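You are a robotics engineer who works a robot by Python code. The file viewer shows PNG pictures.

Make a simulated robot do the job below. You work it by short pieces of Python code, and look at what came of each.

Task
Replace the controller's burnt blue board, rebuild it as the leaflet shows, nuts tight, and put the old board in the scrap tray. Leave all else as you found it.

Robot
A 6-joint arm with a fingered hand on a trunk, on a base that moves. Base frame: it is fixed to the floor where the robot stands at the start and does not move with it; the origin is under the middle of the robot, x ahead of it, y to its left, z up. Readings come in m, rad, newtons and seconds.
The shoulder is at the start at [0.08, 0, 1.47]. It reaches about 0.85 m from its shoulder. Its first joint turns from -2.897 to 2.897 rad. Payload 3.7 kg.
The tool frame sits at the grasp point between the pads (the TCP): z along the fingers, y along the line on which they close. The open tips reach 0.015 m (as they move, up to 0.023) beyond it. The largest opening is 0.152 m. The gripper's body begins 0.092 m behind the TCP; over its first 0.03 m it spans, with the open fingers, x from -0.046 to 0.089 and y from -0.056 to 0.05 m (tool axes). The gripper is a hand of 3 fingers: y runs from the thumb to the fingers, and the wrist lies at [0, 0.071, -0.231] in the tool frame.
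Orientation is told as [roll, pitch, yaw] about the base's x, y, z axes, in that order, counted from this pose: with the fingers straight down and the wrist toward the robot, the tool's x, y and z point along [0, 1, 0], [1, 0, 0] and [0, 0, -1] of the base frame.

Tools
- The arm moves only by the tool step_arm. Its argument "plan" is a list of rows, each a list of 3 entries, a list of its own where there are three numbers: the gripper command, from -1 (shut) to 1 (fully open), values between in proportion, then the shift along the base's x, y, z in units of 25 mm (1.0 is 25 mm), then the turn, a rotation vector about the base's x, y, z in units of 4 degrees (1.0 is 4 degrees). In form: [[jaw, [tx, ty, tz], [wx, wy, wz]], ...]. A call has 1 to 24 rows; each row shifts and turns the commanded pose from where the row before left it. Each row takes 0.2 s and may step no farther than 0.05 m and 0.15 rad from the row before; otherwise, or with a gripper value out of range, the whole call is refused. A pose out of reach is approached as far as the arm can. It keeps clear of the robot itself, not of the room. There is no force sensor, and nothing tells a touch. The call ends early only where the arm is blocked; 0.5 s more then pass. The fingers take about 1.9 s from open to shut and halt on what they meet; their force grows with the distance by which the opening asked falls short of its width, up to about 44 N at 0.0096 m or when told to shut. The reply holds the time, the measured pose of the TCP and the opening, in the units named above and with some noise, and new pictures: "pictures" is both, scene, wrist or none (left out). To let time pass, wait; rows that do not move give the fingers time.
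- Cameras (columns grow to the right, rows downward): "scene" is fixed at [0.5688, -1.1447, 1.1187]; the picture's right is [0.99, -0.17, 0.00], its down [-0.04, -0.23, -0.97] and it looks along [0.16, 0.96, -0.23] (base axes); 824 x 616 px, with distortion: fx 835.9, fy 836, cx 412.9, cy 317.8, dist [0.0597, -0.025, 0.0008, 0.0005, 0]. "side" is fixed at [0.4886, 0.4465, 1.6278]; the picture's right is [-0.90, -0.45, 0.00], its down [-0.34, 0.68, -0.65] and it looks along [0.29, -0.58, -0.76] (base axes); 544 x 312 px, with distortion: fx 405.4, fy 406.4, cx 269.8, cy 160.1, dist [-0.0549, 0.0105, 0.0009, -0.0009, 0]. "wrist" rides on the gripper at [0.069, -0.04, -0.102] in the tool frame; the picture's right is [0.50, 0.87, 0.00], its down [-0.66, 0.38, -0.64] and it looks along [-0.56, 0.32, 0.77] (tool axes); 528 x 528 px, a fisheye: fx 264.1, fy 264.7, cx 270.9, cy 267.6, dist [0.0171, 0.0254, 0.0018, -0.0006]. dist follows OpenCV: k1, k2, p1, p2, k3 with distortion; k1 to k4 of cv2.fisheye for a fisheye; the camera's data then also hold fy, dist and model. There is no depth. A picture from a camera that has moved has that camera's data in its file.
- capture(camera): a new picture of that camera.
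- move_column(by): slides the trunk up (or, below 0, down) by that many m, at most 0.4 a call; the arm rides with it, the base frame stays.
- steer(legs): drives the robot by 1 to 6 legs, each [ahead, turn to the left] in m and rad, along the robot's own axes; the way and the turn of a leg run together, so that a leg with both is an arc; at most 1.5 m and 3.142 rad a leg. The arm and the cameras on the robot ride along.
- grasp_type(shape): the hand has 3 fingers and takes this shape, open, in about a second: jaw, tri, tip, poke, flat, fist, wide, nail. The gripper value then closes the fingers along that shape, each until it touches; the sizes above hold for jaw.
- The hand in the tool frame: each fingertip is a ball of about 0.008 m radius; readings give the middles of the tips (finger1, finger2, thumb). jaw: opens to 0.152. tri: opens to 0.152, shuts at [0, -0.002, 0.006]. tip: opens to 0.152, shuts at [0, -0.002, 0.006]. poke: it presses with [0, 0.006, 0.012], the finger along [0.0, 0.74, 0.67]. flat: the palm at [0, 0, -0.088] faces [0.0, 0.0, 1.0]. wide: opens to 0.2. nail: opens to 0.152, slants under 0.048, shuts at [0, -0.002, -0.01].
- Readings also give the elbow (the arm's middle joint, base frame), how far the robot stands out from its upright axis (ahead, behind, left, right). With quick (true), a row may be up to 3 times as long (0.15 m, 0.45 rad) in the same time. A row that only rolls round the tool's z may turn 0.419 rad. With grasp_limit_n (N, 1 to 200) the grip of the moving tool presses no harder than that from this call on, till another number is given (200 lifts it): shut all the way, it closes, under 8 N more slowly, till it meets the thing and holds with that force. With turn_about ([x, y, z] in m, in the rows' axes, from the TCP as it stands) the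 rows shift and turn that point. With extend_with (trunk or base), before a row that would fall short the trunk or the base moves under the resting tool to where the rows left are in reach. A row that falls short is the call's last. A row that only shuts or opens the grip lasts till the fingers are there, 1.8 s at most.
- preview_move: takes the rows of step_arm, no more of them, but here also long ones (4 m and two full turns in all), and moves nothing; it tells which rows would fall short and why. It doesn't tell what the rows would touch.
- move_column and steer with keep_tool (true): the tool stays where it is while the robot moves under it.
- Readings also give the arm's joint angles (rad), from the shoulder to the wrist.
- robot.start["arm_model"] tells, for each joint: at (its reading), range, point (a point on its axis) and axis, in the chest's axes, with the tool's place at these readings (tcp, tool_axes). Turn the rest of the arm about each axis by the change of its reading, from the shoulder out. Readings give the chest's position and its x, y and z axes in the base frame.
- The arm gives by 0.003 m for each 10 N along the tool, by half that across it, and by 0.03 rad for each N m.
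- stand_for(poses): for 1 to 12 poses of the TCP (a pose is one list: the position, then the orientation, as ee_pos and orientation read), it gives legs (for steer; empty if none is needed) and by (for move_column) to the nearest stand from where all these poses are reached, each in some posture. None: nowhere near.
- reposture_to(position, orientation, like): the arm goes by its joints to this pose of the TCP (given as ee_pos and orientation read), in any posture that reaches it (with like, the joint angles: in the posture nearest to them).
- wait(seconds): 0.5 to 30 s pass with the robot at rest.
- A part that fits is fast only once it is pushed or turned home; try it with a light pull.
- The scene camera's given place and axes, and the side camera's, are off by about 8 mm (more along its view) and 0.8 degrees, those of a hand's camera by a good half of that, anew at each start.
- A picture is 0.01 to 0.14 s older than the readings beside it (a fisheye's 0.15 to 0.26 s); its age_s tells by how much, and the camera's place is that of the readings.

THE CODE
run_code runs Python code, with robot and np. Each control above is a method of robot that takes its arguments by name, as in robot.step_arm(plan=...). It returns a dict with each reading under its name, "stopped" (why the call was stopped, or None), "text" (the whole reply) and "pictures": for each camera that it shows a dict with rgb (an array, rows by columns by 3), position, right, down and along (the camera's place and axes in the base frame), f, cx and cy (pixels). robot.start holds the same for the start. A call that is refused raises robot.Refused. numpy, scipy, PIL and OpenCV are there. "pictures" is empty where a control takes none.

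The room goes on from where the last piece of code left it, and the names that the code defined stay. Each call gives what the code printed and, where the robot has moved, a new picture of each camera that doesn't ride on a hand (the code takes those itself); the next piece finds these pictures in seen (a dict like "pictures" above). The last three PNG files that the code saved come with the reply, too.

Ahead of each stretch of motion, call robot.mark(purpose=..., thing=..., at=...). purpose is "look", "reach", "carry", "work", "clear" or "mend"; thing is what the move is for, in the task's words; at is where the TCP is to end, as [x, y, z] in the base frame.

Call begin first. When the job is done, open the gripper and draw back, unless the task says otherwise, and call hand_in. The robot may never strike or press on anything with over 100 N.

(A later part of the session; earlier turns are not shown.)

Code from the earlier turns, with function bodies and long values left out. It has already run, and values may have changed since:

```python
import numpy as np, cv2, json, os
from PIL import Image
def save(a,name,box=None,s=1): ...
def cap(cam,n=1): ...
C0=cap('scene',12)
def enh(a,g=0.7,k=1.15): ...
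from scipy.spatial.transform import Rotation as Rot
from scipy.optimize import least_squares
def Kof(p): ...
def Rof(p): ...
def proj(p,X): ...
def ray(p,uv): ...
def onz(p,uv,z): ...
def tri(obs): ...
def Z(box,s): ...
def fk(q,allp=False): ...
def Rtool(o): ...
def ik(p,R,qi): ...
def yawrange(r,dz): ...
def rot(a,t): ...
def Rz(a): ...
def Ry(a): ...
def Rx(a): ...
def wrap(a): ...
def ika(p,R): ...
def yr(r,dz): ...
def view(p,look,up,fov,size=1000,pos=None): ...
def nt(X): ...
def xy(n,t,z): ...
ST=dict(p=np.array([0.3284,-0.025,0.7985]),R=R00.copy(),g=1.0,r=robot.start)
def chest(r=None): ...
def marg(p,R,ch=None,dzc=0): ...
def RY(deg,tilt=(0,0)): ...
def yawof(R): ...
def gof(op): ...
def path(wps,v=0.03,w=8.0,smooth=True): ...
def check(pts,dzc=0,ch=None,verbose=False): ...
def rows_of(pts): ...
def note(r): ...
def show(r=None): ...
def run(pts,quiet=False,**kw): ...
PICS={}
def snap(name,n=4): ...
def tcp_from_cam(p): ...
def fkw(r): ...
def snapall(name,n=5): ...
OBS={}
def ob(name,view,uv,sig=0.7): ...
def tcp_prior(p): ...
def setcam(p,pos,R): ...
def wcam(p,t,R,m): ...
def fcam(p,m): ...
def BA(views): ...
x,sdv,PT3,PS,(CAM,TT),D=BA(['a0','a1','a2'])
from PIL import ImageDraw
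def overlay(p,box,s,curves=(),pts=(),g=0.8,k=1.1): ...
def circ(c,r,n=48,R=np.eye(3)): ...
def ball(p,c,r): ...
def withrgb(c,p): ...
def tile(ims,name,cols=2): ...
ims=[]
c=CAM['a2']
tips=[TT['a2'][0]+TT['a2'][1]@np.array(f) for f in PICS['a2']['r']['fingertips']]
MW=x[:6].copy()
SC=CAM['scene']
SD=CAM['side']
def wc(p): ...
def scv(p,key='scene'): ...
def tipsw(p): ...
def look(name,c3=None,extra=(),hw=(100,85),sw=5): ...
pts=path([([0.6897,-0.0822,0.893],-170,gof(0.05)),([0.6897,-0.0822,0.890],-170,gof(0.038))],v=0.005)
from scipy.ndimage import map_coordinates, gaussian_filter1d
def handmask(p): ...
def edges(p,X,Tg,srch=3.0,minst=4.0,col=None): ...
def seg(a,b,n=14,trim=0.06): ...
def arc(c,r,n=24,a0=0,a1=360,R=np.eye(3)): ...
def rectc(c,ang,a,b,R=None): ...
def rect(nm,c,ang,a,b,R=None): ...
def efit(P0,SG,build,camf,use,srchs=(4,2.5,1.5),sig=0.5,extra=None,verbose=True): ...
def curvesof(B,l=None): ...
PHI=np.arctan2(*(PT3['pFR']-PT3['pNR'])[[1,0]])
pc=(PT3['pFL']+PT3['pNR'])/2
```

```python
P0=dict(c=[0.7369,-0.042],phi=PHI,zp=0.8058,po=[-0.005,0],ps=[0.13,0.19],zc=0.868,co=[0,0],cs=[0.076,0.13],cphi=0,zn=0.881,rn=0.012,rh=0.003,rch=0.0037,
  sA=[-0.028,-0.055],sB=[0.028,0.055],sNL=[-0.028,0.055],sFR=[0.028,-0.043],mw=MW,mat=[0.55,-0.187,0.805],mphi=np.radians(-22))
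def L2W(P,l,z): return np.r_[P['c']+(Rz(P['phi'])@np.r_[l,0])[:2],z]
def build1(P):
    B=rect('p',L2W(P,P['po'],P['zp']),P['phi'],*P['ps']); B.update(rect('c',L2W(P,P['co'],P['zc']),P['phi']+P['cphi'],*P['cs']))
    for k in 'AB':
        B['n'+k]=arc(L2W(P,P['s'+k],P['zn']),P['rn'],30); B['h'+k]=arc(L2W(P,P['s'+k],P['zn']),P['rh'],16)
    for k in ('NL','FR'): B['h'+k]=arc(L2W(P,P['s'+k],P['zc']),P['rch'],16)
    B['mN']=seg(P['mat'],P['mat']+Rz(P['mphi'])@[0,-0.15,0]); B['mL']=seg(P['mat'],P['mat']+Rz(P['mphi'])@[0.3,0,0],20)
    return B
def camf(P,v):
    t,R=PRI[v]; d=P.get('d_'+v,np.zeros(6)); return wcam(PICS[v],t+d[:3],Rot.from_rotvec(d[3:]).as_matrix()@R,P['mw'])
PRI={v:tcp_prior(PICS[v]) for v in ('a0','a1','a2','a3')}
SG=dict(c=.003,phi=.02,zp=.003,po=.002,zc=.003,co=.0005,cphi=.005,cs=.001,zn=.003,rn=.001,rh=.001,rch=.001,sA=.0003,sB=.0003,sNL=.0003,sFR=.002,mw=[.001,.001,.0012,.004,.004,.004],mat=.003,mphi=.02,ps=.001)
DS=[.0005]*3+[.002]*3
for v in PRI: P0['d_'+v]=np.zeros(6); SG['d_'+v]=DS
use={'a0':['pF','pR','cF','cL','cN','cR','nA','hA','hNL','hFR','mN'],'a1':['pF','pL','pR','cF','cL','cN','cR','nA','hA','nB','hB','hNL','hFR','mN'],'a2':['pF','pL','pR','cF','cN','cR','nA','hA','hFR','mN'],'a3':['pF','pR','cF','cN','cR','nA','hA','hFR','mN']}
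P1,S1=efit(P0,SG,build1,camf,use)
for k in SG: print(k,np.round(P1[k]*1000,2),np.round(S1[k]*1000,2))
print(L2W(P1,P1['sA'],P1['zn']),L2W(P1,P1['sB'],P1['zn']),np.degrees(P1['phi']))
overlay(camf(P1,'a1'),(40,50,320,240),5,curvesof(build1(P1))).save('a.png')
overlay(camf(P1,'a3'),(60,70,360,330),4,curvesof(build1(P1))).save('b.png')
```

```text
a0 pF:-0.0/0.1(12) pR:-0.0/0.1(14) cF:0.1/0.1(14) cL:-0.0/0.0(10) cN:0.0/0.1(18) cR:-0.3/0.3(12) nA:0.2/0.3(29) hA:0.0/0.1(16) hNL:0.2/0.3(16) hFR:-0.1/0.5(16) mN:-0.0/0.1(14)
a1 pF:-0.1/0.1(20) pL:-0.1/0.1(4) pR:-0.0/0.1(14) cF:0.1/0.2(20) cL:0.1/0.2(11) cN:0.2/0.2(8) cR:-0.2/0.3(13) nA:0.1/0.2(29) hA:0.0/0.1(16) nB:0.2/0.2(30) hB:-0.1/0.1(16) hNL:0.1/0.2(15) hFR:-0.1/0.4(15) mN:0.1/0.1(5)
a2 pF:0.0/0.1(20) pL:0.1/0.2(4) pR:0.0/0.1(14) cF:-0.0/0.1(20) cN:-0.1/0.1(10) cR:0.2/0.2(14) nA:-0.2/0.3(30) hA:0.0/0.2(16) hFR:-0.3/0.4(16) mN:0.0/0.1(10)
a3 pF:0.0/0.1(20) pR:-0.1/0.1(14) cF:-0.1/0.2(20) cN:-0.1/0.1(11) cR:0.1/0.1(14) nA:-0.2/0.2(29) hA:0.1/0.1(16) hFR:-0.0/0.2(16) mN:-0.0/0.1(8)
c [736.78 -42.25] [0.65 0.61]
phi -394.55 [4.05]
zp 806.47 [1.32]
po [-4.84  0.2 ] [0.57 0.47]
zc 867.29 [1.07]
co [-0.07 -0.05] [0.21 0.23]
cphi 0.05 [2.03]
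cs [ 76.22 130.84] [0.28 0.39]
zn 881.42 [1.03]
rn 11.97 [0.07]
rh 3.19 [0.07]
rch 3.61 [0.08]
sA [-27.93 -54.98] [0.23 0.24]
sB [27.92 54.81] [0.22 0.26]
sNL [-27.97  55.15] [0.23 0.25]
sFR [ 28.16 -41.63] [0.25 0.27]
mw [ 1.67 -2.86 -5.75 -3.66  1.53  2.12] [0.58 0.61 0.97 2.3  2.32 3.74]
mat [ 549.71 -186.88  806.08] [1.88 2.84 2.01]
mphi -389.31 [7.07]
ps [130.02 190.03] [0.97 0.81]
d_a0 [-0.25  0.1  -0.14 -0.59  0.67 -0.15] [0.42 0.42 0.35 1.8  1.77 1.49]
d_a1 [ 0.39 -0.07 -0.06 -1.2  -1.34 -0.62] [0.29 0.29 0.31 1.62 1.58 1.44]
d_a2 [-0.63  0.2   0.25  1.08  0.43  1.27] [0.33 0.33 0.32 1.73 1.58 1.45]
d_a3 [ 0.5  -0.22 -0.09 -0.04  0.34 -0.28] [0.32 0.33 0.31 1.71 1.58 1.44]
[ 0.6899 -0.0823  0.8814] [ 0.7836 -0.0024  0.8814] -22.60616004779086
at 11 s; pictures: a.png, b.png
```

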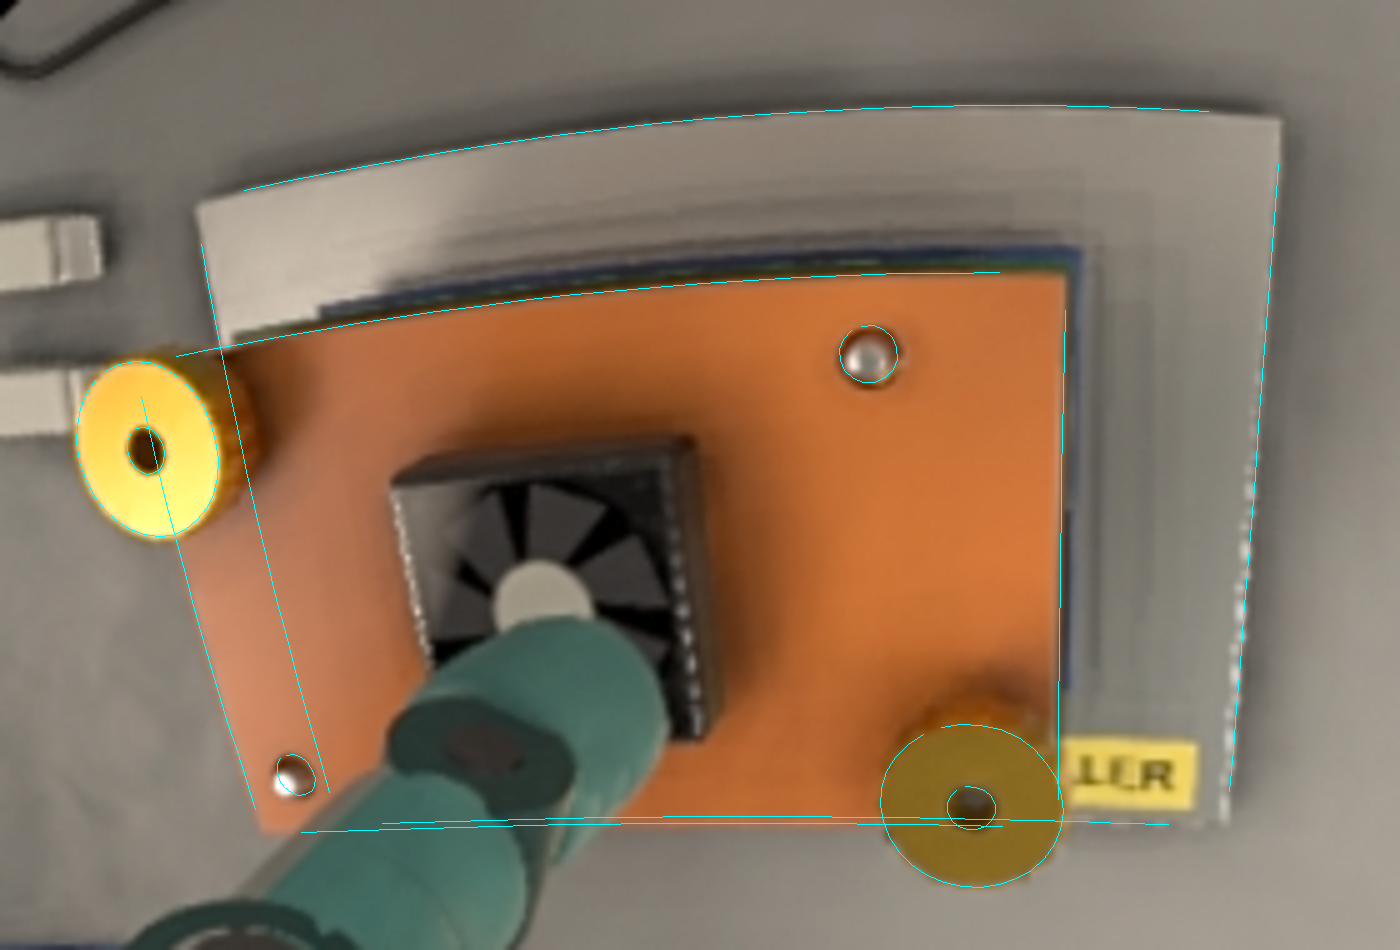

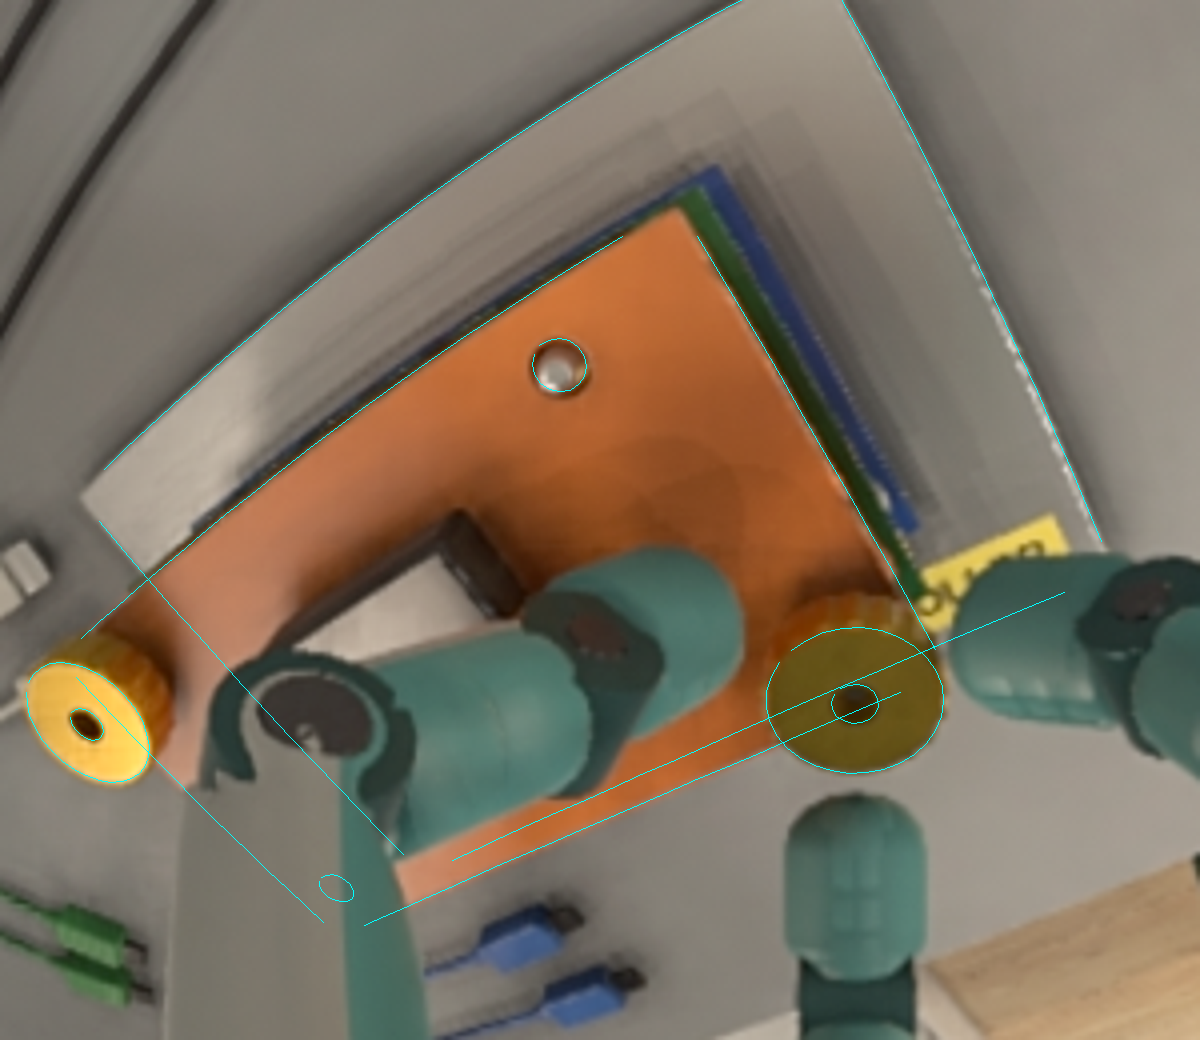

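```python
MW=P1['mw'].copy()
OFF=np.array([0,-0.002,0])
def gpath(wps,v=0.03,w=8.0,off=OFF,smooth=True):
    "like path, but waypoints are for the grip point (tool offset off)"
    p0=ST['p']; ST['p']=p0+RY(ST['yaw'])@off
    try: pts=path(wps,v,w,smooth)
    finally: ST['p']=p0
    return [(p-RY(y)@off,y,g) for p,y,g in pts]
def G(off=OFF): return ST['p']+RY(ST['yaw'])@off
def grip(g,lim=None,quiet=False):
    kw={} if lim is None else dict(grasp_limit_n=lim)
    r=run([(ST['p'],ST['yaw'],g)],quiet=quiet,**kw); return r
def tipinfo():
    f=np.array(ST['r']['fingertips']); A=2*(f[1:,:2]-f[0,:2]); b=(f[1:,:2]**2).sum(1)-(f[0,:2]**2).sum(); c=np.linalg.solve(A,b)
    print('tips',np.round(f*1000,1).tolist(),'centre',np.round(c*1000,1),'r',round(np.linalg.norm(f[0,:2]-c)*1000,1)); return c
NA=L2W(P1,P1['sA'],0)[:2]; NB=L2W(P1,P1['sB'],0)[:2]
run(gpath([([*NA,0.885],-170,None)],v=0.004))
robot.mark(purpose='work',thing='near nut: unscrew',at=[*NA,0.885])
grip(-1,22); tipinfo(); p=snapall('a4'); look('a4'); os.replace('a.png','c.png')
```

```text
t 12.0 cmd [ 0.6879 -0.0826  0.885 ] -170.0 | d(mm) [-1.2  0.7  0.4] ori [   0.1    0.2 -170. ] open 0.0376 stop None chest z 1.4713
t 13.9 cmd [ 0.6879 -0.0826  0.885 ] -170.0 | d(mm) [-3.7  0.5 -1.6] ori [  -0.1    0.  -169.9] open 0.0238 stop None chest z 1.4712
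tips [[10.6, 6.5, 3.7], [-9.0, 4.6, 2.9], [-0.8, -19.5, 4.0]] centre [ 1.8 -5.2] r 14.6
at 14 s; pictures: scene, side, c.png, b.png
```

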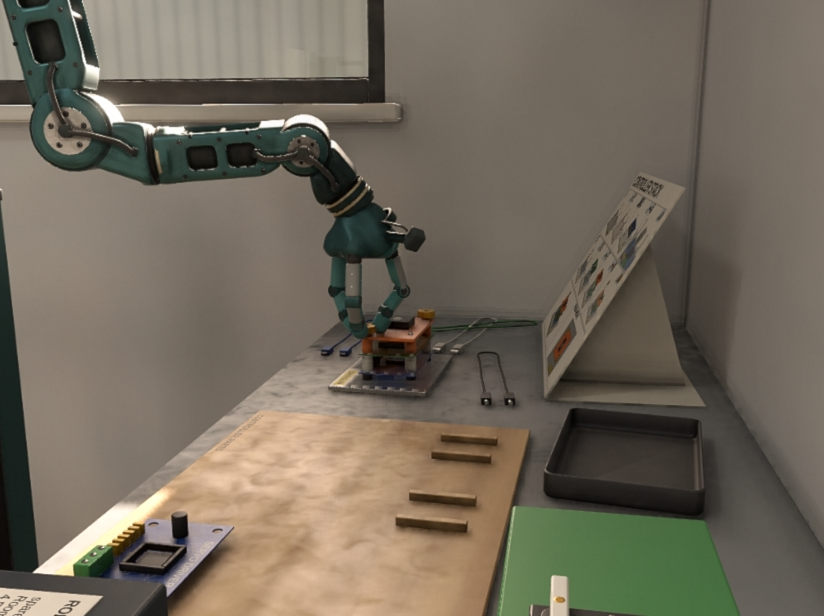

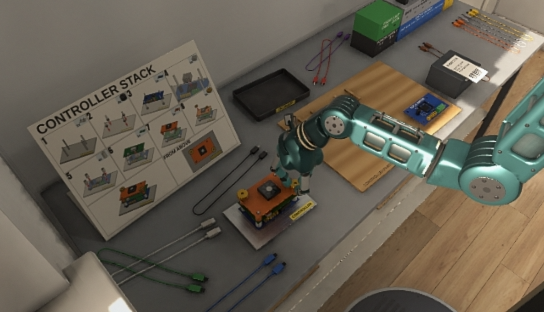

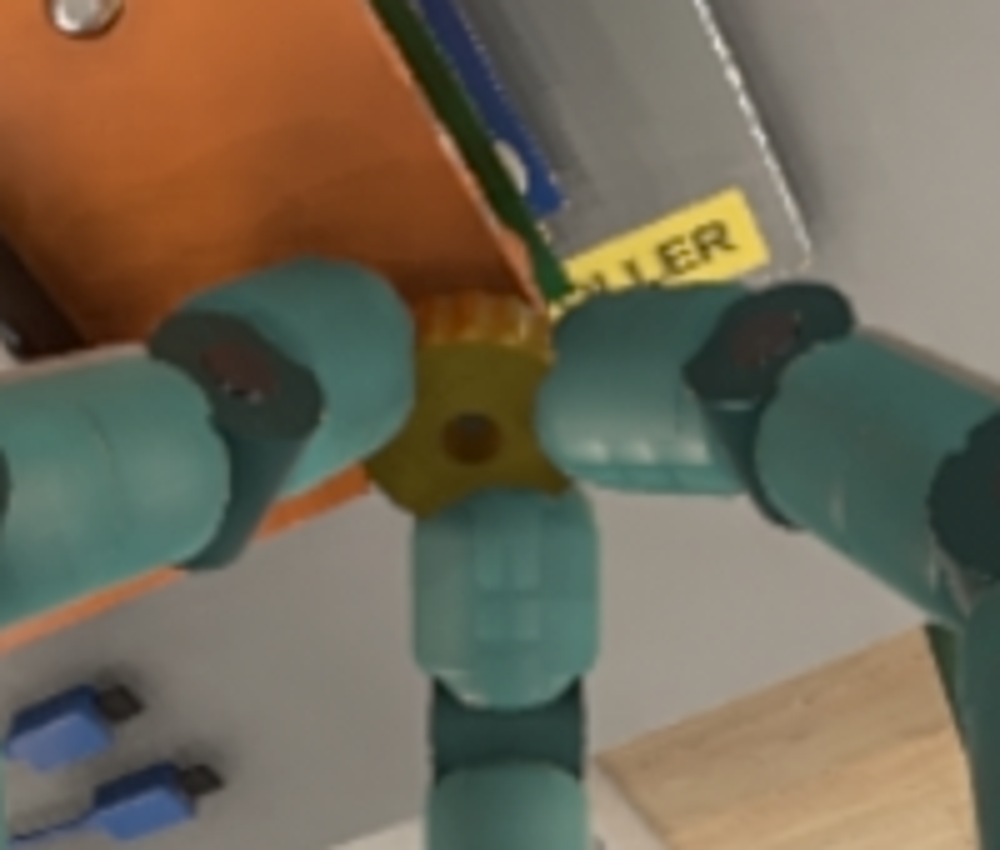

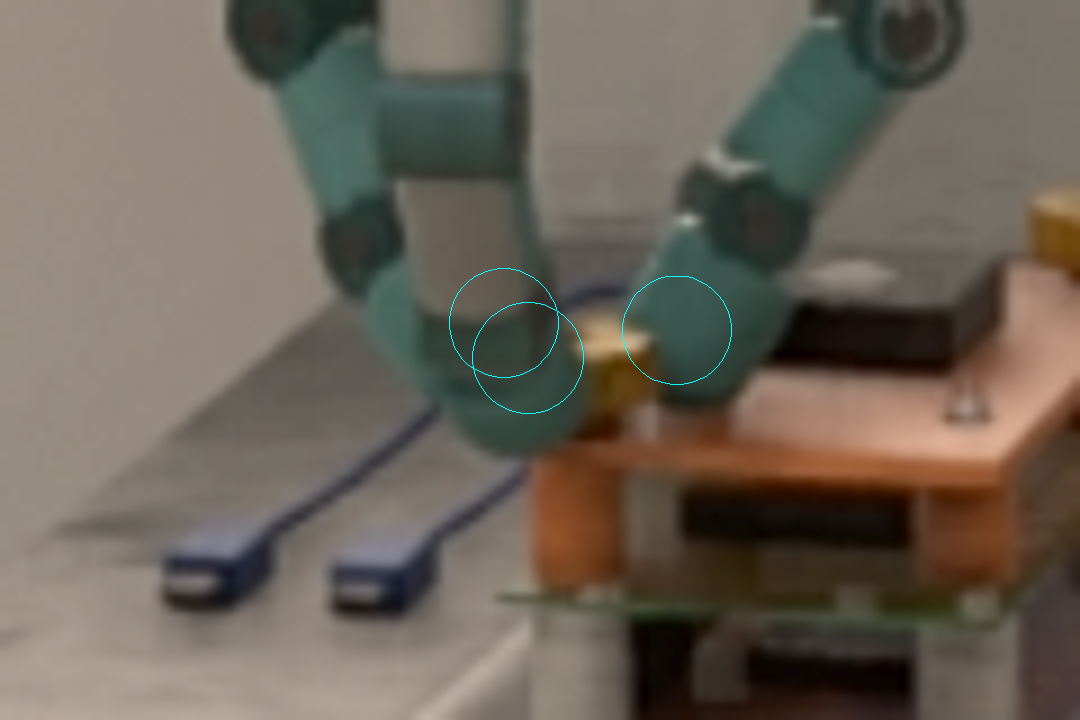

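```python
def locate(v,l,P=None,build=None,free=None,ds=[.002]*3+[.004]*3,srchs=(6,3,1.5),verbose=True):
    P=dict(P or P1); PRI[v]=tcp_prior(PICS[v]); P['d_'+v]=np.zeros(6); SG={'d_'+v:ds}; SG.update(free or {})
    Q,S=efit(P,SG,build or build1,camf,{v:l},srchs=srchs,verbose=verbose); d=Q['d_'+v]
    t=PRI[v][0]+d[:3]; R=Rot.from_rotvec(d[3:]).as_matrix()@PRI[v][1]; c=PICS[v]['cmd']
    print(v,'true-cmd mm',np.round((t-c[0])*1000,2),'+-',np.round(S['d_'+v][:3]*1000,2),'rot deg',np.round(np.degrees(Rot.from_matrix(R@RY(c[1]).T).as_rotvec()),2))
    for k in (free or {}): print('  ',k,np.round(Q[k]*1000,2),np.round(S[k]*1000,2))
    PICS[v]['pose']=(t,R); return Q,t,R
for v in ('a2','a3','a4'):
    Q,t,R=locate(v,['pF','pR','cF','cR','hA','hFR','mN']); print('   nut in tool',R.T@(np.r_[NA,P1['zn']]-t)*1000)
def shift(a,b,box):
    A=cv2.cvtColor(a['rgb'],cv2.COLOR_RGB2GRAY).astype(np.float32)[box[1]:box[3],box[0]:box[2]]; B=cv2.cvtColor(b['rgb'],cv2.COLOR_RGB2GRAY).astype(np.float32)[box[1]:box[3],box[0]:box[2]]
    W=np.eye(2,3,dtype=np.float32); c,W=cv2.findTransformECC(A,B,W,cv2.MOTION_TRANSLATION,(3,50,1e-5),None,1); return np.round(W[:,2],2)
def platemoved(p): print('plate shift px (scene)',shift(C0,p['scene'],(324,372,356,396)),shift(C0,p['scene'],(410,384,440,400)))
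platemoved(PICS['a4'])
```

```text
a2 pF:0.0/0.1(20) pR:0.0/0.1(14) cF:-0.1/0.1(20) cR:0.2/0.2(14) hA:0.0/0.2(16) hFR:-0.2/0.4(16) mN:0.0/0.1(10)
a2 true-cmd mm [-0.43 -0.23  0.31] +- [0.14 0.23 0.38] rot deg [ 0.07 -0.08 -0.03]
   nut in tool [-11.3661  -4.2964  13.9021]
a3 pF:0.0/0.0(20) pR:-0.0/0.1(14) cF:-0.1/0.1(20) cR:0.1/0.1(14) hA:0.1/0.1(16) hFR:-0.0/0.2(16) mN:-0.0/0.1(8)
a3 true-cmd mm [-0.16  0.09 -0.1 ] +- [0.12 0.19 0.36] rot deg [-0.03 -0.13  0.01]
   nut in tool [ 0.2107 -0.2608  8.48  ]
a4 pF:0.1/0.1(20) pR:-0.1/0.1(14) cF:-0.2/0.2(20) cR:0.2/0.2(11) hA:-0.0/0.1(16) hFR:0.1/0.5(16) mN:0.1/0.1(8)
a4 true-cmd mm [-2.65  0.49 -1.39] +- [0.11 0.18 0.34] rot deg [0.07 0.07 0.08]
   nut in tool [ 0.9557 -4.5217  2.1812]
plate shift px (scene) [-0.04  0.03] [-0.01  0.07]
at 14 s; pictures: none, as the robot has not moved
```

```python
def tcp_prior(p):
    t,R=tcp_from_cam(p); r=p['r']; c=p['cmd']; m=(t+np.array(r['ee_pos']))/2
    w=0.75 if np.linalg.norm(m-c[0])<0.002 else 0.0
    return w*c[0]+(1-w)*m, Rot.from_matrix([R,Rtool(r['orientation']),RY(c[1])]).mean().as_matrix()
OFFN=np.array([0.0007,-0.0047,0])
pts=gpath([([*NA,0.884],-164,None),([*NA,0.8845],-55,None)],w=7,off=OFFN); print(len(pts),check(pts)); run(pts); tipinfo()
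p=snapall('a5'); platemoved(p); look('a5')
overlay(wc('a5'),(0,0,528,400),3,curvesof(build1(P1))).save('c.png')
```

```text
18 0.05418817247442753
t 18.0 cmd [ 0.692  -0.0865  0.8845] -55.0 | d(mm) [ 0.3 -0.8 -0.7] ori [  0.2   0.1 -54.9] open 0.023 stop None chest z 1.4692
tips [[10.6, 6.5, 3.7], [-8.3, 5.0, 3.4], [-0.8, -19.5, 4.0]] centre [ 2.  -5.2] r 14.5
plate shift px (scene) [-0.02  0.01] [ 0.01 -0.07]
at 18 s; pictures: scene, side, a.png, b.png, c.png
```

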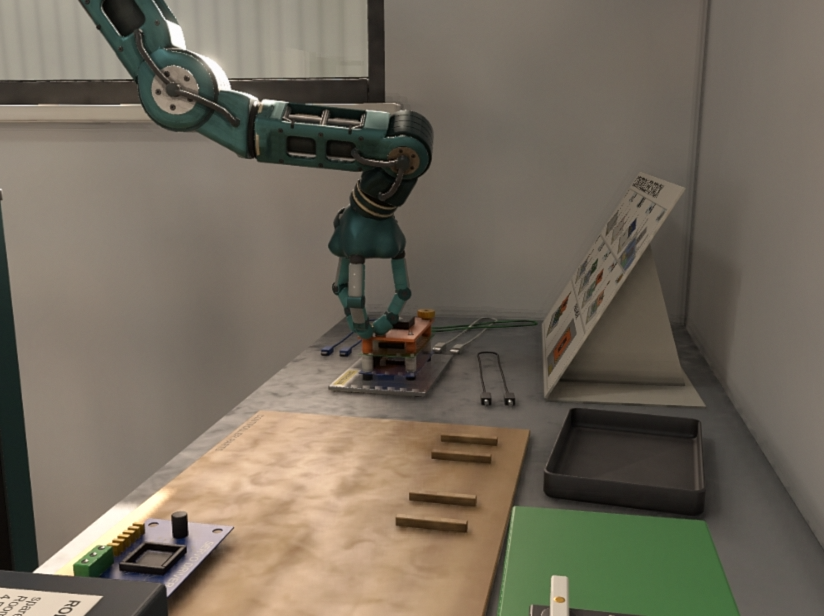

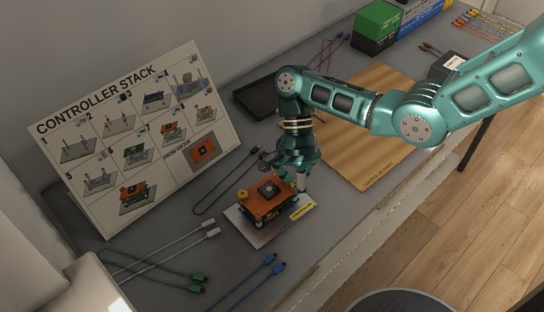

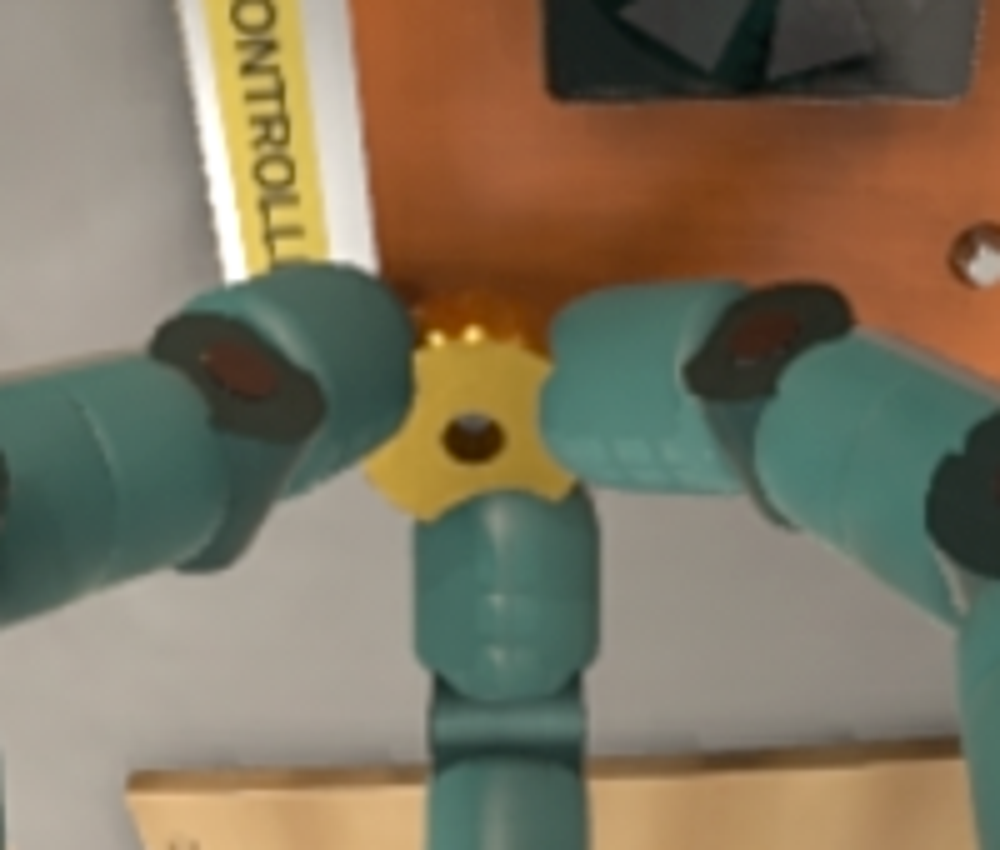

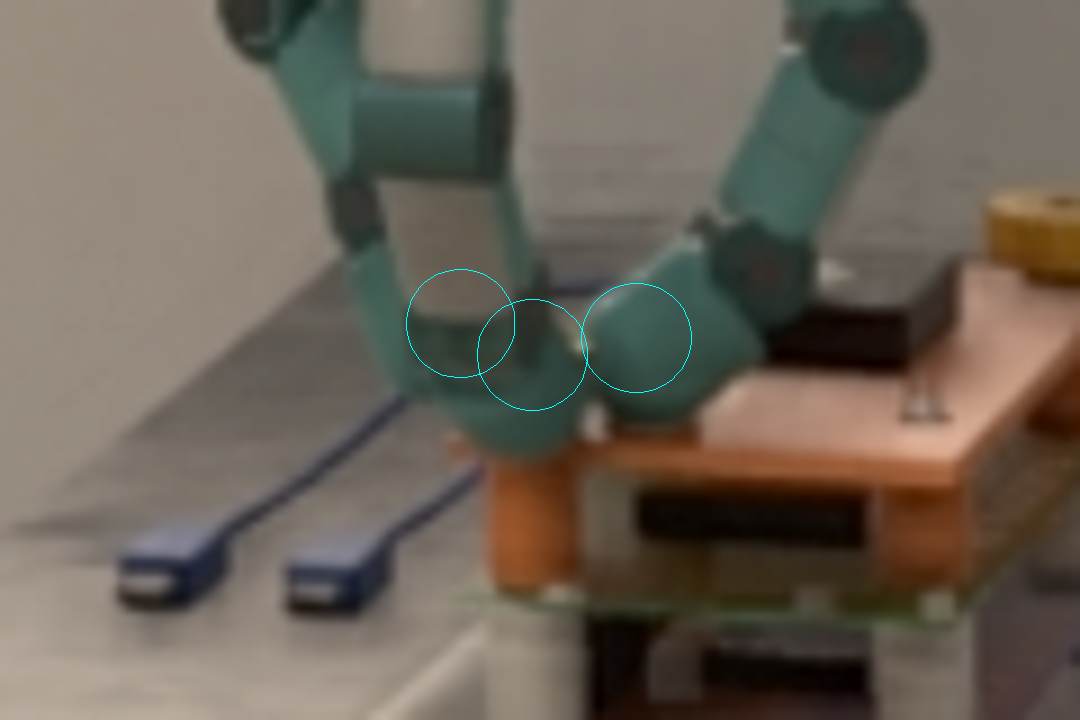

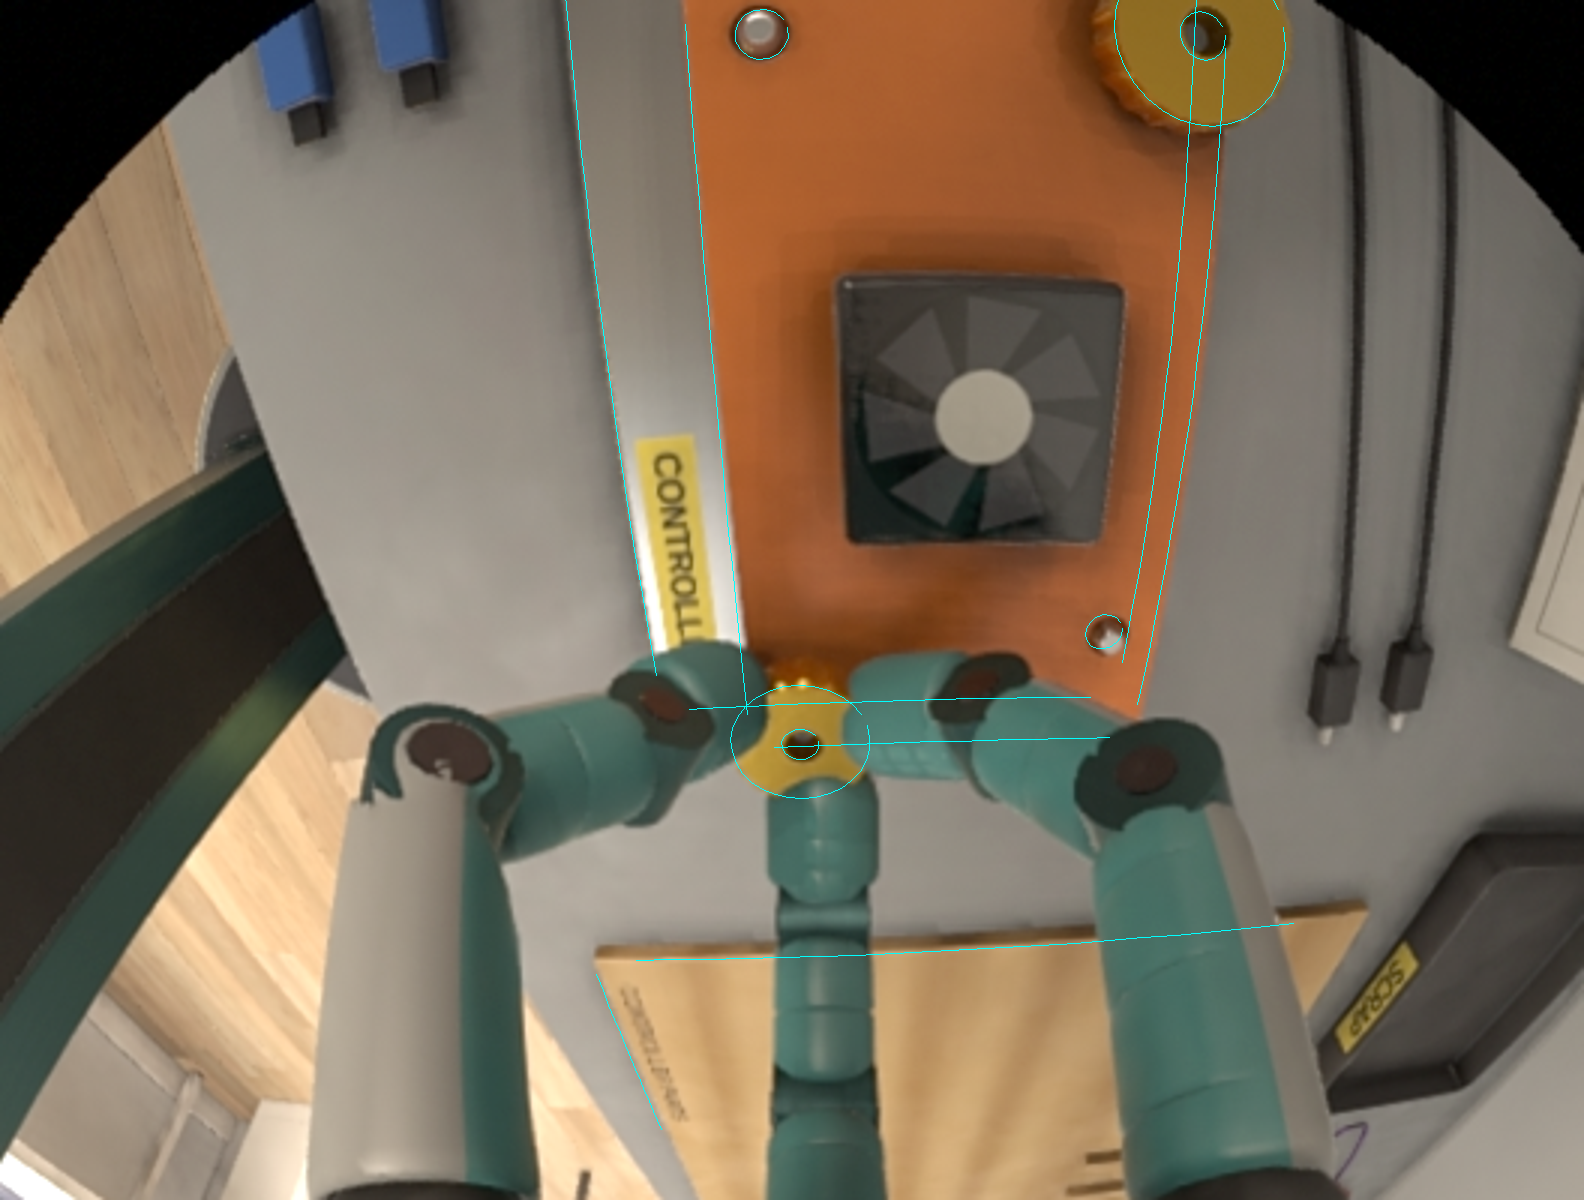

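```python
def build2(P):
    B=build1(P)
    B['nA2']=arc(L2W(P,P['sA'],P['zn']+P['rise']),P['rn'],30); B['hA2']=arc(L2W(P,P['sA'],P['zn']+P['rise']),P['rh'],16)
    B['fanc']=arc(L2W(P,P['fo'],P['zf']),P['rf'],20)
    return B
PRI.update({v:tcp_prior(PICS[v]) for v in ('a0','a1','a2','a3','a5')})
Pa=dict(P1); Pa.update(rise=0.0005,fo=[0,0],zf=0.879,rf=0.0062)
SGa={k:v for k,v in SG.items()}; SGa.update(rise=.002,fo=.0005,zf=.002,rf=.001,mw=[.002,.002,.0008,.004,.004,.004],c=.003)
for v in ('a0','a1','a2','a3','a5'): Pa['d_'+v]=np.zeros(6); SGa['d_'+v]=[.0003]*3+[.0015]*3
SGa['d_a0']=[.0007]*3+[.002]*3; SGa['d_a5']=[.0005]*3+[.002]*3
usea=dict(use); usea['a0']=use['a0']+['fanc']; usea['a5']=['pN','cF','cN','hA2','nB','hB','hNL','hFR','mL','mN','fanc']
P2,S2=efit(Pa,SGa,build2,camf,usea)
for k in SGa: print(k,np.round(P2[k]*1000,2),np.round(S2[k]*1000,2))
print(L2W(P2,P2['sA'],P2['zn']),L2W(P2,P2['sB'],P2['zn']),np.degrees(P2['phi']))
```

```text
a0 pF:-0.0/0.1(12) pR:-0.1/0.1(14) cF:0.0/0.1(14) cL:-0.0/0.0(10) cN:0.0/0.1(18) cR:-0.4/0.5(12) nA:0.2/0.3(28) hA:0.0/0.2(16) hNL:0.1/0.3(16) hFR:-0.1/0.5(16) mN:0.0/0.1(14) fanc:0.0/0.0(20)
a1 pF:-0.1/0.1(20) pL:-0.0/0.1(5) pR:-0.1/0.2(14) cF:0.0/0.2(20) cL:0.0/0.1(11) cN:0.2/0.2(8) cR:-0.3/0.4(13) nA:0.1/0.2(29) hA:0.0/0.1(16) nB:0.2/0.2(30) hB:-0.1/0.1(16) hNL:0.2/0.3(16) hFR:-0.2/0.5(15) mN:0.0/0.2(6)
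a2 pF:0.1/0.1(20) pL:-0.1/0.2(3) pR:0.0/0.1(14) cF:-0.1/0.1(19) cN:-0.2/0.2(10) cR:0.2/0.2(14) nA:-0.3/0.3(30) hA:-0.1/0.2(16) hFR:-0.2/0.3(16) mN:0.1/0.1(10)
a3 pF:0.1/0.1(20) pR:-0.0/0.1(14) cF:-0.0/0.2(20) cN:-0.1/0.1(11) cR:0.1/0.1(14) nA:-0.2/0.3(29) hA:0.1/0.1(16) hFR:-0.1/0.2(16) mN:-0.0/0.1(8)
a5 pN:0.0/0.2(17) cF:0.1/0.1(18) cN:-0.0/0.3(17) hA2:-0.1/0.1(16) nB:-0.0/0.1(15) hB:0.2/0.3(13) hNL:-0.1/0.2(13) hFR:0.1/0.3(16) mL:-0.0/0.2(10) mN:-0.1/0.1(14) fanc:-0.0/0.0(20)
c [737.03 -42.27] [0.4  0.41]
phi -394.25 [3.84]
zp 806.57 [1.09]
po [-5.15  0.21] [0.23 0.44]
zc 867.46 [0.76]
co [-0.06 -0.09] [0.17 0.21]
cphi 1.1 [1.85]
cs [ 76.15 130.86] [0.23 0.37]
zn 881.27 [0.75]
rn 11.98 [0.06]
rh 3.21 [0.05]
rch 3.61 [0.06]
sA [-28.02 -54.95] [0.21 0.23]
sB [27.89 54.88] [0.2  0.21]
sNL [-27.85  55.14] [0.19 0.22]
sFR [ 28.19 -41.69] [0.23 0.24]
mw [ 2.06 -2.96 -5.6  -3.45 -0.08  2.74] [0.44 0.49 0.68 1.89 1.85 3.6 ]
mat [ 550.14 -185.52  805.62] [1.73 1.57 1.5 ]
mphi -387.21 [5.69]
ps [130.45 189.85] [0.44 0.76]
d_a0 [-0.14 -0.15 -0.1  -0.41 -0.15  0.35] [0.33 0.33 0.35 1.74 1.62 1.33]
d_a1 [ 0.44 -0.1   0.07 -0.76 -1.56 -0.51] [0.2  0.2  0.22 1.28 1.25 1.13]
d_a2 [-0.45  0.09  0.17  0.84  0.37  1.41] [0.2  0.21 0.22 1.35 1.26 1.16]
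d_a3 [ 0.15  0.07 -0.08  0.19  0.41  0.38] [0.2  0.21 0.22 1.34 1.26 1.15]
rise 0.27 [0.47]
fo [ 0.01 -0.19] [0.19 0.2 ]
zf 880.01 [0.81]
rf 6.84 [0.07]
d_a5 [-0.33 -0.13 -0.45 -0.76  1.34 -2.79] [0.44 0.43 0.29 1.84 1.75 1.29]
[ 0.6901 -0.0822  0.8813] [ 0.7839 -0.0023  0.8813] -22.58911762538115
at 18 s; pictures: none, as the robot has not moved
```

```python
OFFR=np.array([0.0003,-0.0032,0])
grip(gof(0.037),quiet=True)
pts=gpath([([*NA,0.889],-70,None),([*NA,0.890],-150,None),([*NA,0.8845],-172,None)],w=8.4,off=OFFR); print(len(pts),check(pts)); run(pts); tipinfo()
p=snapall('a6'); look('a6')
P2['rise']=np.array(0.0003)
Q,t,R=locate('a6',['pF','pR','cF','cR','cN','hA2','nA2','hFR','mN'],P2,build2,dict(rise=0.003),ds=[.0004]*3+[.002]*3)
Q,t,R=locate('a3',['pF','pR','cF','cR','cN','hA2','nA2','hFR','mN'],P2,build2,dict(rise=0.003),ds=[.0004]*3+[.002]*3)
```

```text
15 0.07448667720322955
t 23.0 cmd [ 0.6866 -0.0824  0.8845] -172.0 | d(mm) [-0.3  0.5 -0.1] ori [  -0.1    0.6 -172. ] open 0.0362 stop None chest z 1.4711
tips [[22.8, 12.6, 6.0], [-23.5, 12.5, 5.9], [-0.2, -25.5, 5.2]] centre [-0.3  0.6] r 26.1
a6 pF:0.1/0.2(20) pR:-0.1/0.1(13) cF:-0.2/0.2(20) cR:0.3/0.3(13) cN:-0.2/0.2(11) hA2:0.1/0.1(16) nA2:-0.1/0.2(29) hFR:0.0/0.2(16) mN:0.4/0.4(7)
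a6 true-cmd mm [0.27 0.05 0.24] +- [0.09 0.12 0.23] rot deg [ 0.18 -0.42  0.18]
   rise 0.44 [0.27]
a3 pF:0.0/0.0(20) pR:-0.0/0.1(14) cF:-0.1/0.2(20) cR:0.1/0.1(14) cN:-0.0/0.1(11) hA2:0.0/0.1(16) nA2:-0.2/0.3(29) hFR:-0.0/0.2(16) mN:0.0/0.0(8)
a3 true-cmd mm [-0.09  0.2  -0.05] +- [0.1  0.11 0.22] rot deg [-0.03 -0.12  0.05]
   rise 0.1 [0.27]
at 23 s; pictures: scene, side, a.png, b.png
```

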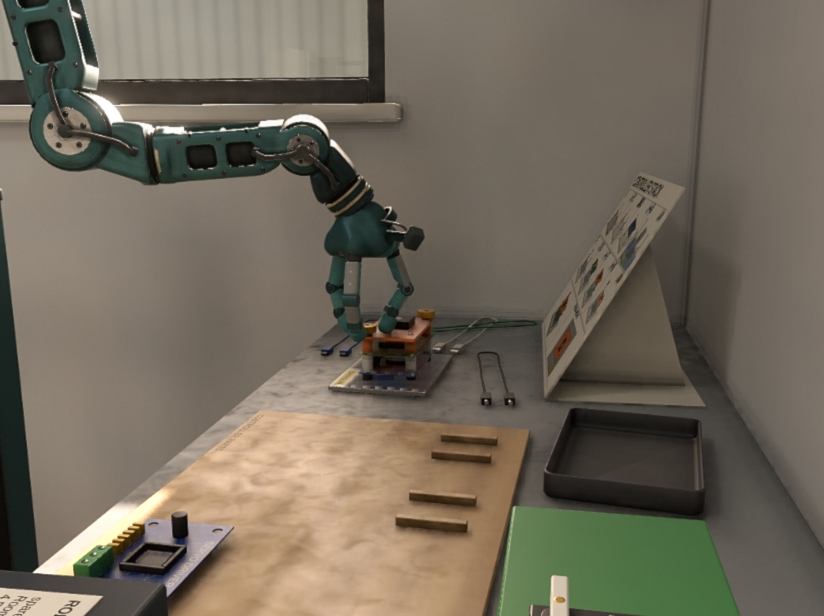

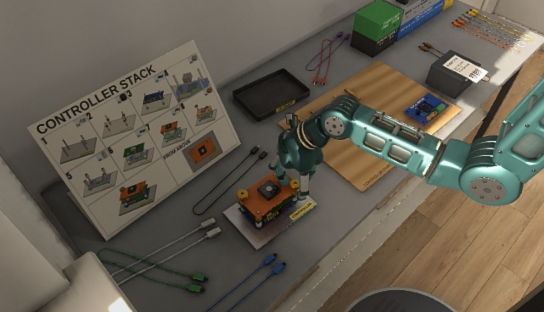

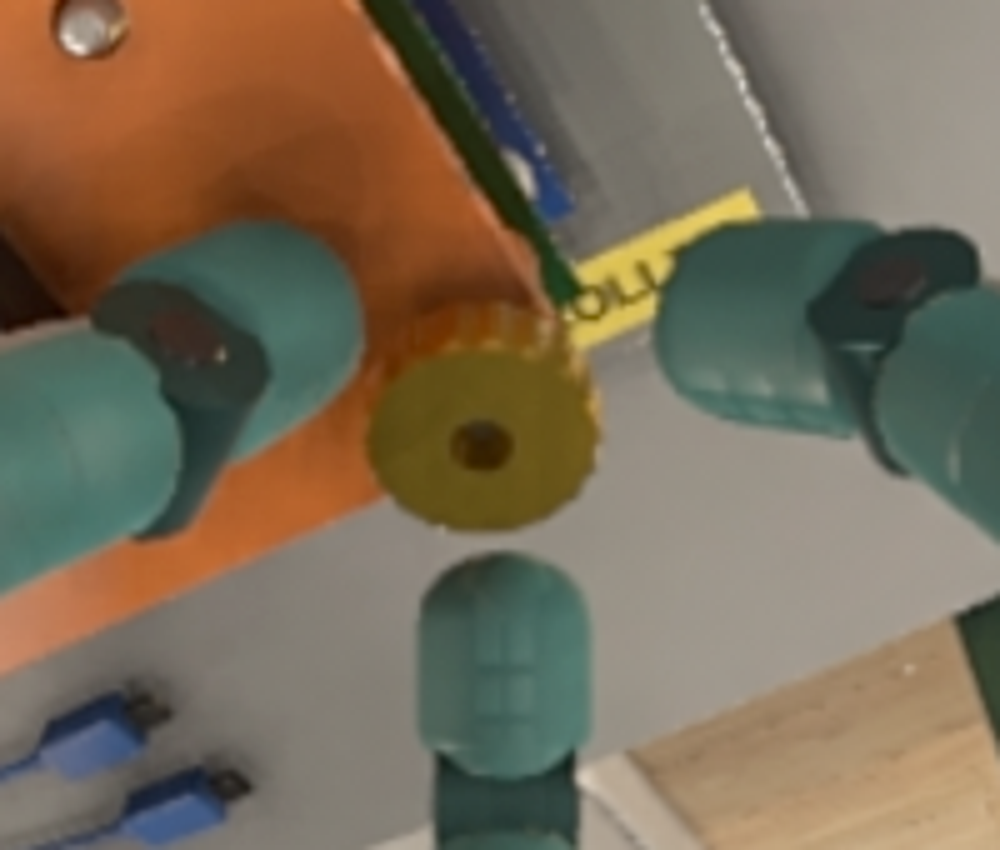

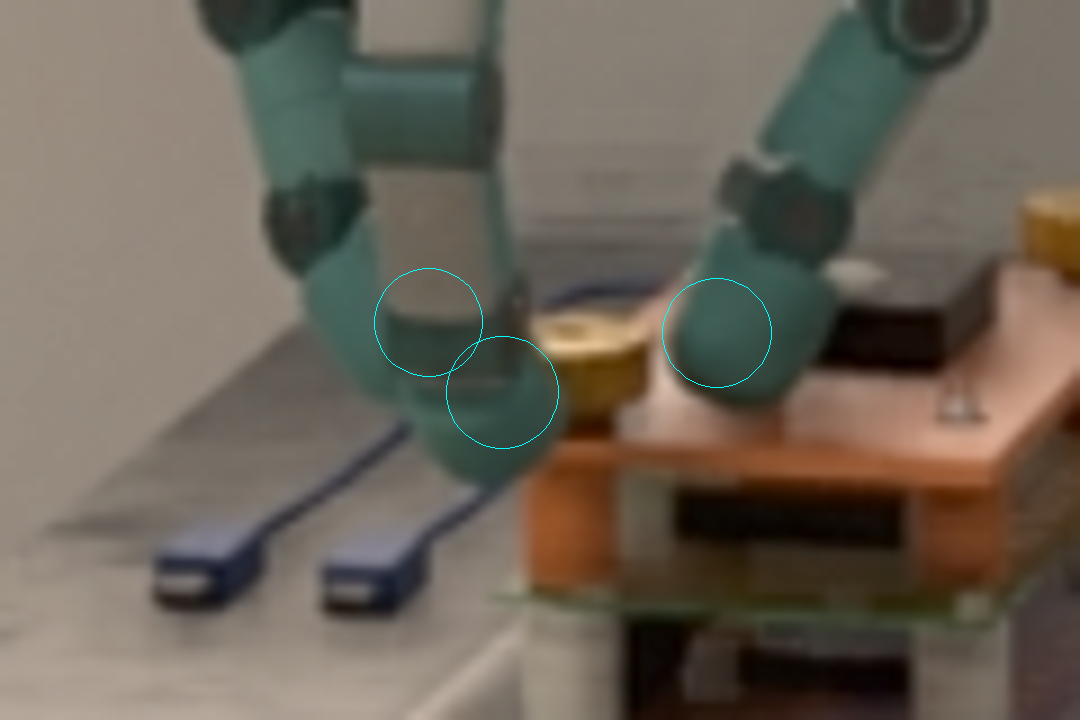

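```python
MW=P2['mw'].copy(); P1=P2; NA=L2W(P2,P2['sA'],0)[:2]; NB=L2W(P2,P2['sB'],0)[:2]
c,Rc=chest()
def strokemargin(Nn,z,ch,ys=range(-160,161,10),off=OFFN):
    return min(marg(np.r_[Nn,z]-RY(y)@off,RY(y),ch)[1] for y in ys)
for d in (-0.02,-0.025,-0.03,-0.035,-0.04,-0.045):
    print(d,[(dz,round(strokemargin(NA,0.885,(c+Rc[:,0]*d+[0,0,dz],Rc)),3),round(strokemargin(NA,0.891,(c+Rc[:,0]*d+[0,0,dz],Rc)),3)) for dz in (0.009,0,-0.01,-0.02)])
for d in (0.045,0.05,0.055,0.06,0.07):
    print(d,[(dz,round(strokemargin(NB,0.885,(c+Rc[:,0]*d+[0,0,dz],Rc),range(-150,161,10)),3)) for dz in (-0.01,-0.02,-0.03,-0.04,-0.05)])
```

```text
-0.02 [(0.009, np.float64(0.053), np.float64(0.051)), (0, np.float64(0.029), np.float64(-0.012)), (-0.01, np.float64(-0.037), np.float64(-0.073)), (-0.02, np.float64(-0.095), np.float64(-0.126))]
-0.025 [(0.009, np.float64(0.015), np.float64(0.051)), (0, np.float64(0.063), np.float64(0.019)), (-0.01, np.float64(-0.009), np.float64(-0.047)), (-0.02, np.float64(-0.071), np.float64(-0.104))]
-0.03 [(0.009, np.float64(-0.033), np.float64(0.013)), (0, np.float64(0.031), np.float64(0.054)), (-0.01, np.float64(0.025), np.float64(-0.018)), (-0.02, np.float64(-0.043), np.float64(-0.079))]
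-0.035 [(0.009, np.float64(-0.071), np.float64(-0.035)), (0, np.float64(-0.018), np.float64(0.027)), (-0.01, np.float64(0.05), np.float64(0.016)), (-0.02, np.float64(-0.012), np.float64(-0.051))]
-0.04 [(0.009, np.float64(-0.109), np.float64(-0.074)), (0, np.float64(-0.057), np.float64(-0.022)), (-0.01, np.float64(0.011), np.float64(0.045)), (-0.02, np.float64(0.024), np.float64(-0.018))]
-0.045 [(0.009, np.float64(-0.148), np.float64(-0.113)), (0, np.float64(-0.095), np.float64(-0.061)), (-0.01, np.float64(-0.038), np.float64(0.006)), (-0.02, np.float64(0.028), np.float64(0.018))]
0.045 [(-0.01, np.float64(-0.176)), (-0.02, np.float64(-0.121)), (-0.03, np.float64(-0.067)), (-0.04, np.float64(-0.015)), (-0.05, np.float64(-0.016))]
0.05 [(-0.01, np.float64(-0.14)), (-0.02, np.float64(-0.085)), (-0.03, np.float64(-0.031)), (-0.04, np.float64(0.017)), (-0.05, np.float64(-0.05))]
0.055 [(-0.01, np.float64(-0.105)), (-0.02, np.float64(-0.05)), (-0.03, np.float64(0.015)), (-0.04, np.float64(-0.017)), (-0.05, np.float64(-0.083))]
0.06 [(-0.01, np.float64(-0.07)), (-0.02, np.float64(-0.014)), (-0.03, np.float64(0.019)), (-0.04, np.float64(-0.049)), (-0.05, np.float64(-0.111))]
0.07 [(-0.01, np.float64(0.009)), (-0.02, np.float64(0.025)), (-0.03, np.float64(-0.044)), (-0.04, np.float64(-0.105)), (-0.05, np.float64(-0.159))]
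at 23 s; pictures: none, as the robot has not moved
```

```python
robot.mark(purpose='reach',thing='near nut: stand for full turns',at=[*NA,0.885])
run(gpath([([*NA,0.898],-172,None)],v=0.007,off=OFFR))
r=robot.steer(legs=[[-0.025,0]],keep_tool=True); note(r); print(r['text'])
r=robot.wait(seconds=0.8); note(r); show(); print(r['chest position'],r['chest axes'])
p=snapall('a7')
P2['rise']=np.array(0.0004)
Q,t,R=locate('a7',['pF','pR','cF','cR','cN','hA2','nA2','hFR','mN'],P2,build2,None,ds=[.003]*3+[.004]*3)
print(tcp_from_cam(p)[0]-t, np.array(r['ee_pos'])-t)
```

```text
t 23.7 cmd [ 0.6868 -0.0824  0.898 ] -172.0 | d(mm) [-1.1 -0.6 -1.1] ori [  -0.1    0.4 -172.1] open 0.0361 stop None chest z 1.471
clock: 25.4
ee_pos: [0.6857, -0.0822, 0.8985]
orientation: [0.007, 0.004, -3.003]
opening: 0.0361
shape: jaw
fingertips: [[0.0228, 0.0126, 0.006], [-0.0235, 0.0125, 0.0059], [0.0006, -0.0273, 0.0059]]
joint angles: [-0.276, 0.099, 0.0, 1.583, 0.166, -0.998, 2.873]
elbow: [0.352, -0.0676, 1.1354]
trunk travel left (down, up): [-0.83, 0.01]
robot x, y, heading: [0.2052, -0.0337, -0.359]
stands out: [0.559, 0.268, 0.304, 0.304]
chest position: [0.2074, -0.032, 1.4699]
chest axes: [[0.9352, -0.3542, 0.0003], [0.3542, 0.9352, -0.0001], [-0.0003, 0.0002, 1.0]]
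t 26.2 cmd [ 0.6868 -0.0824  0.898 ] -172.0 | d(mm) [-0.8  0.5  0.2] ori [   0.4    0.2 -171.9] open 0.0361 stop None chest z 1.4702
[0.2089, -0.0331, 1.4702] [[0.9355, -0.3533, -0.0001], [0.3533, 0.9355, 0.0], [0.0001, 0.0, 1.0]]
a7 pF:0.0/0.1(20) pR:0.0/0.1(14) cF:-0.0/0.1(19) cR:0.1/0.1(14) cN:-0.1/0.3(10) hA2:-0.0/0.2(15) nA2:-0.1/0.1(30) hFR:0.2/0.5(16) mN:0.0/0.1(9)
a7 true-cmd mm [-0.84  1.37  0.17] +- [0.13 0.17 0.28] rot deg [-0.21 -0.12  0.12]
[-0.0002  0.0002  0.0002] [-0.     -0.0009  0.    ]
at 26 s; pictures: scene, side
```

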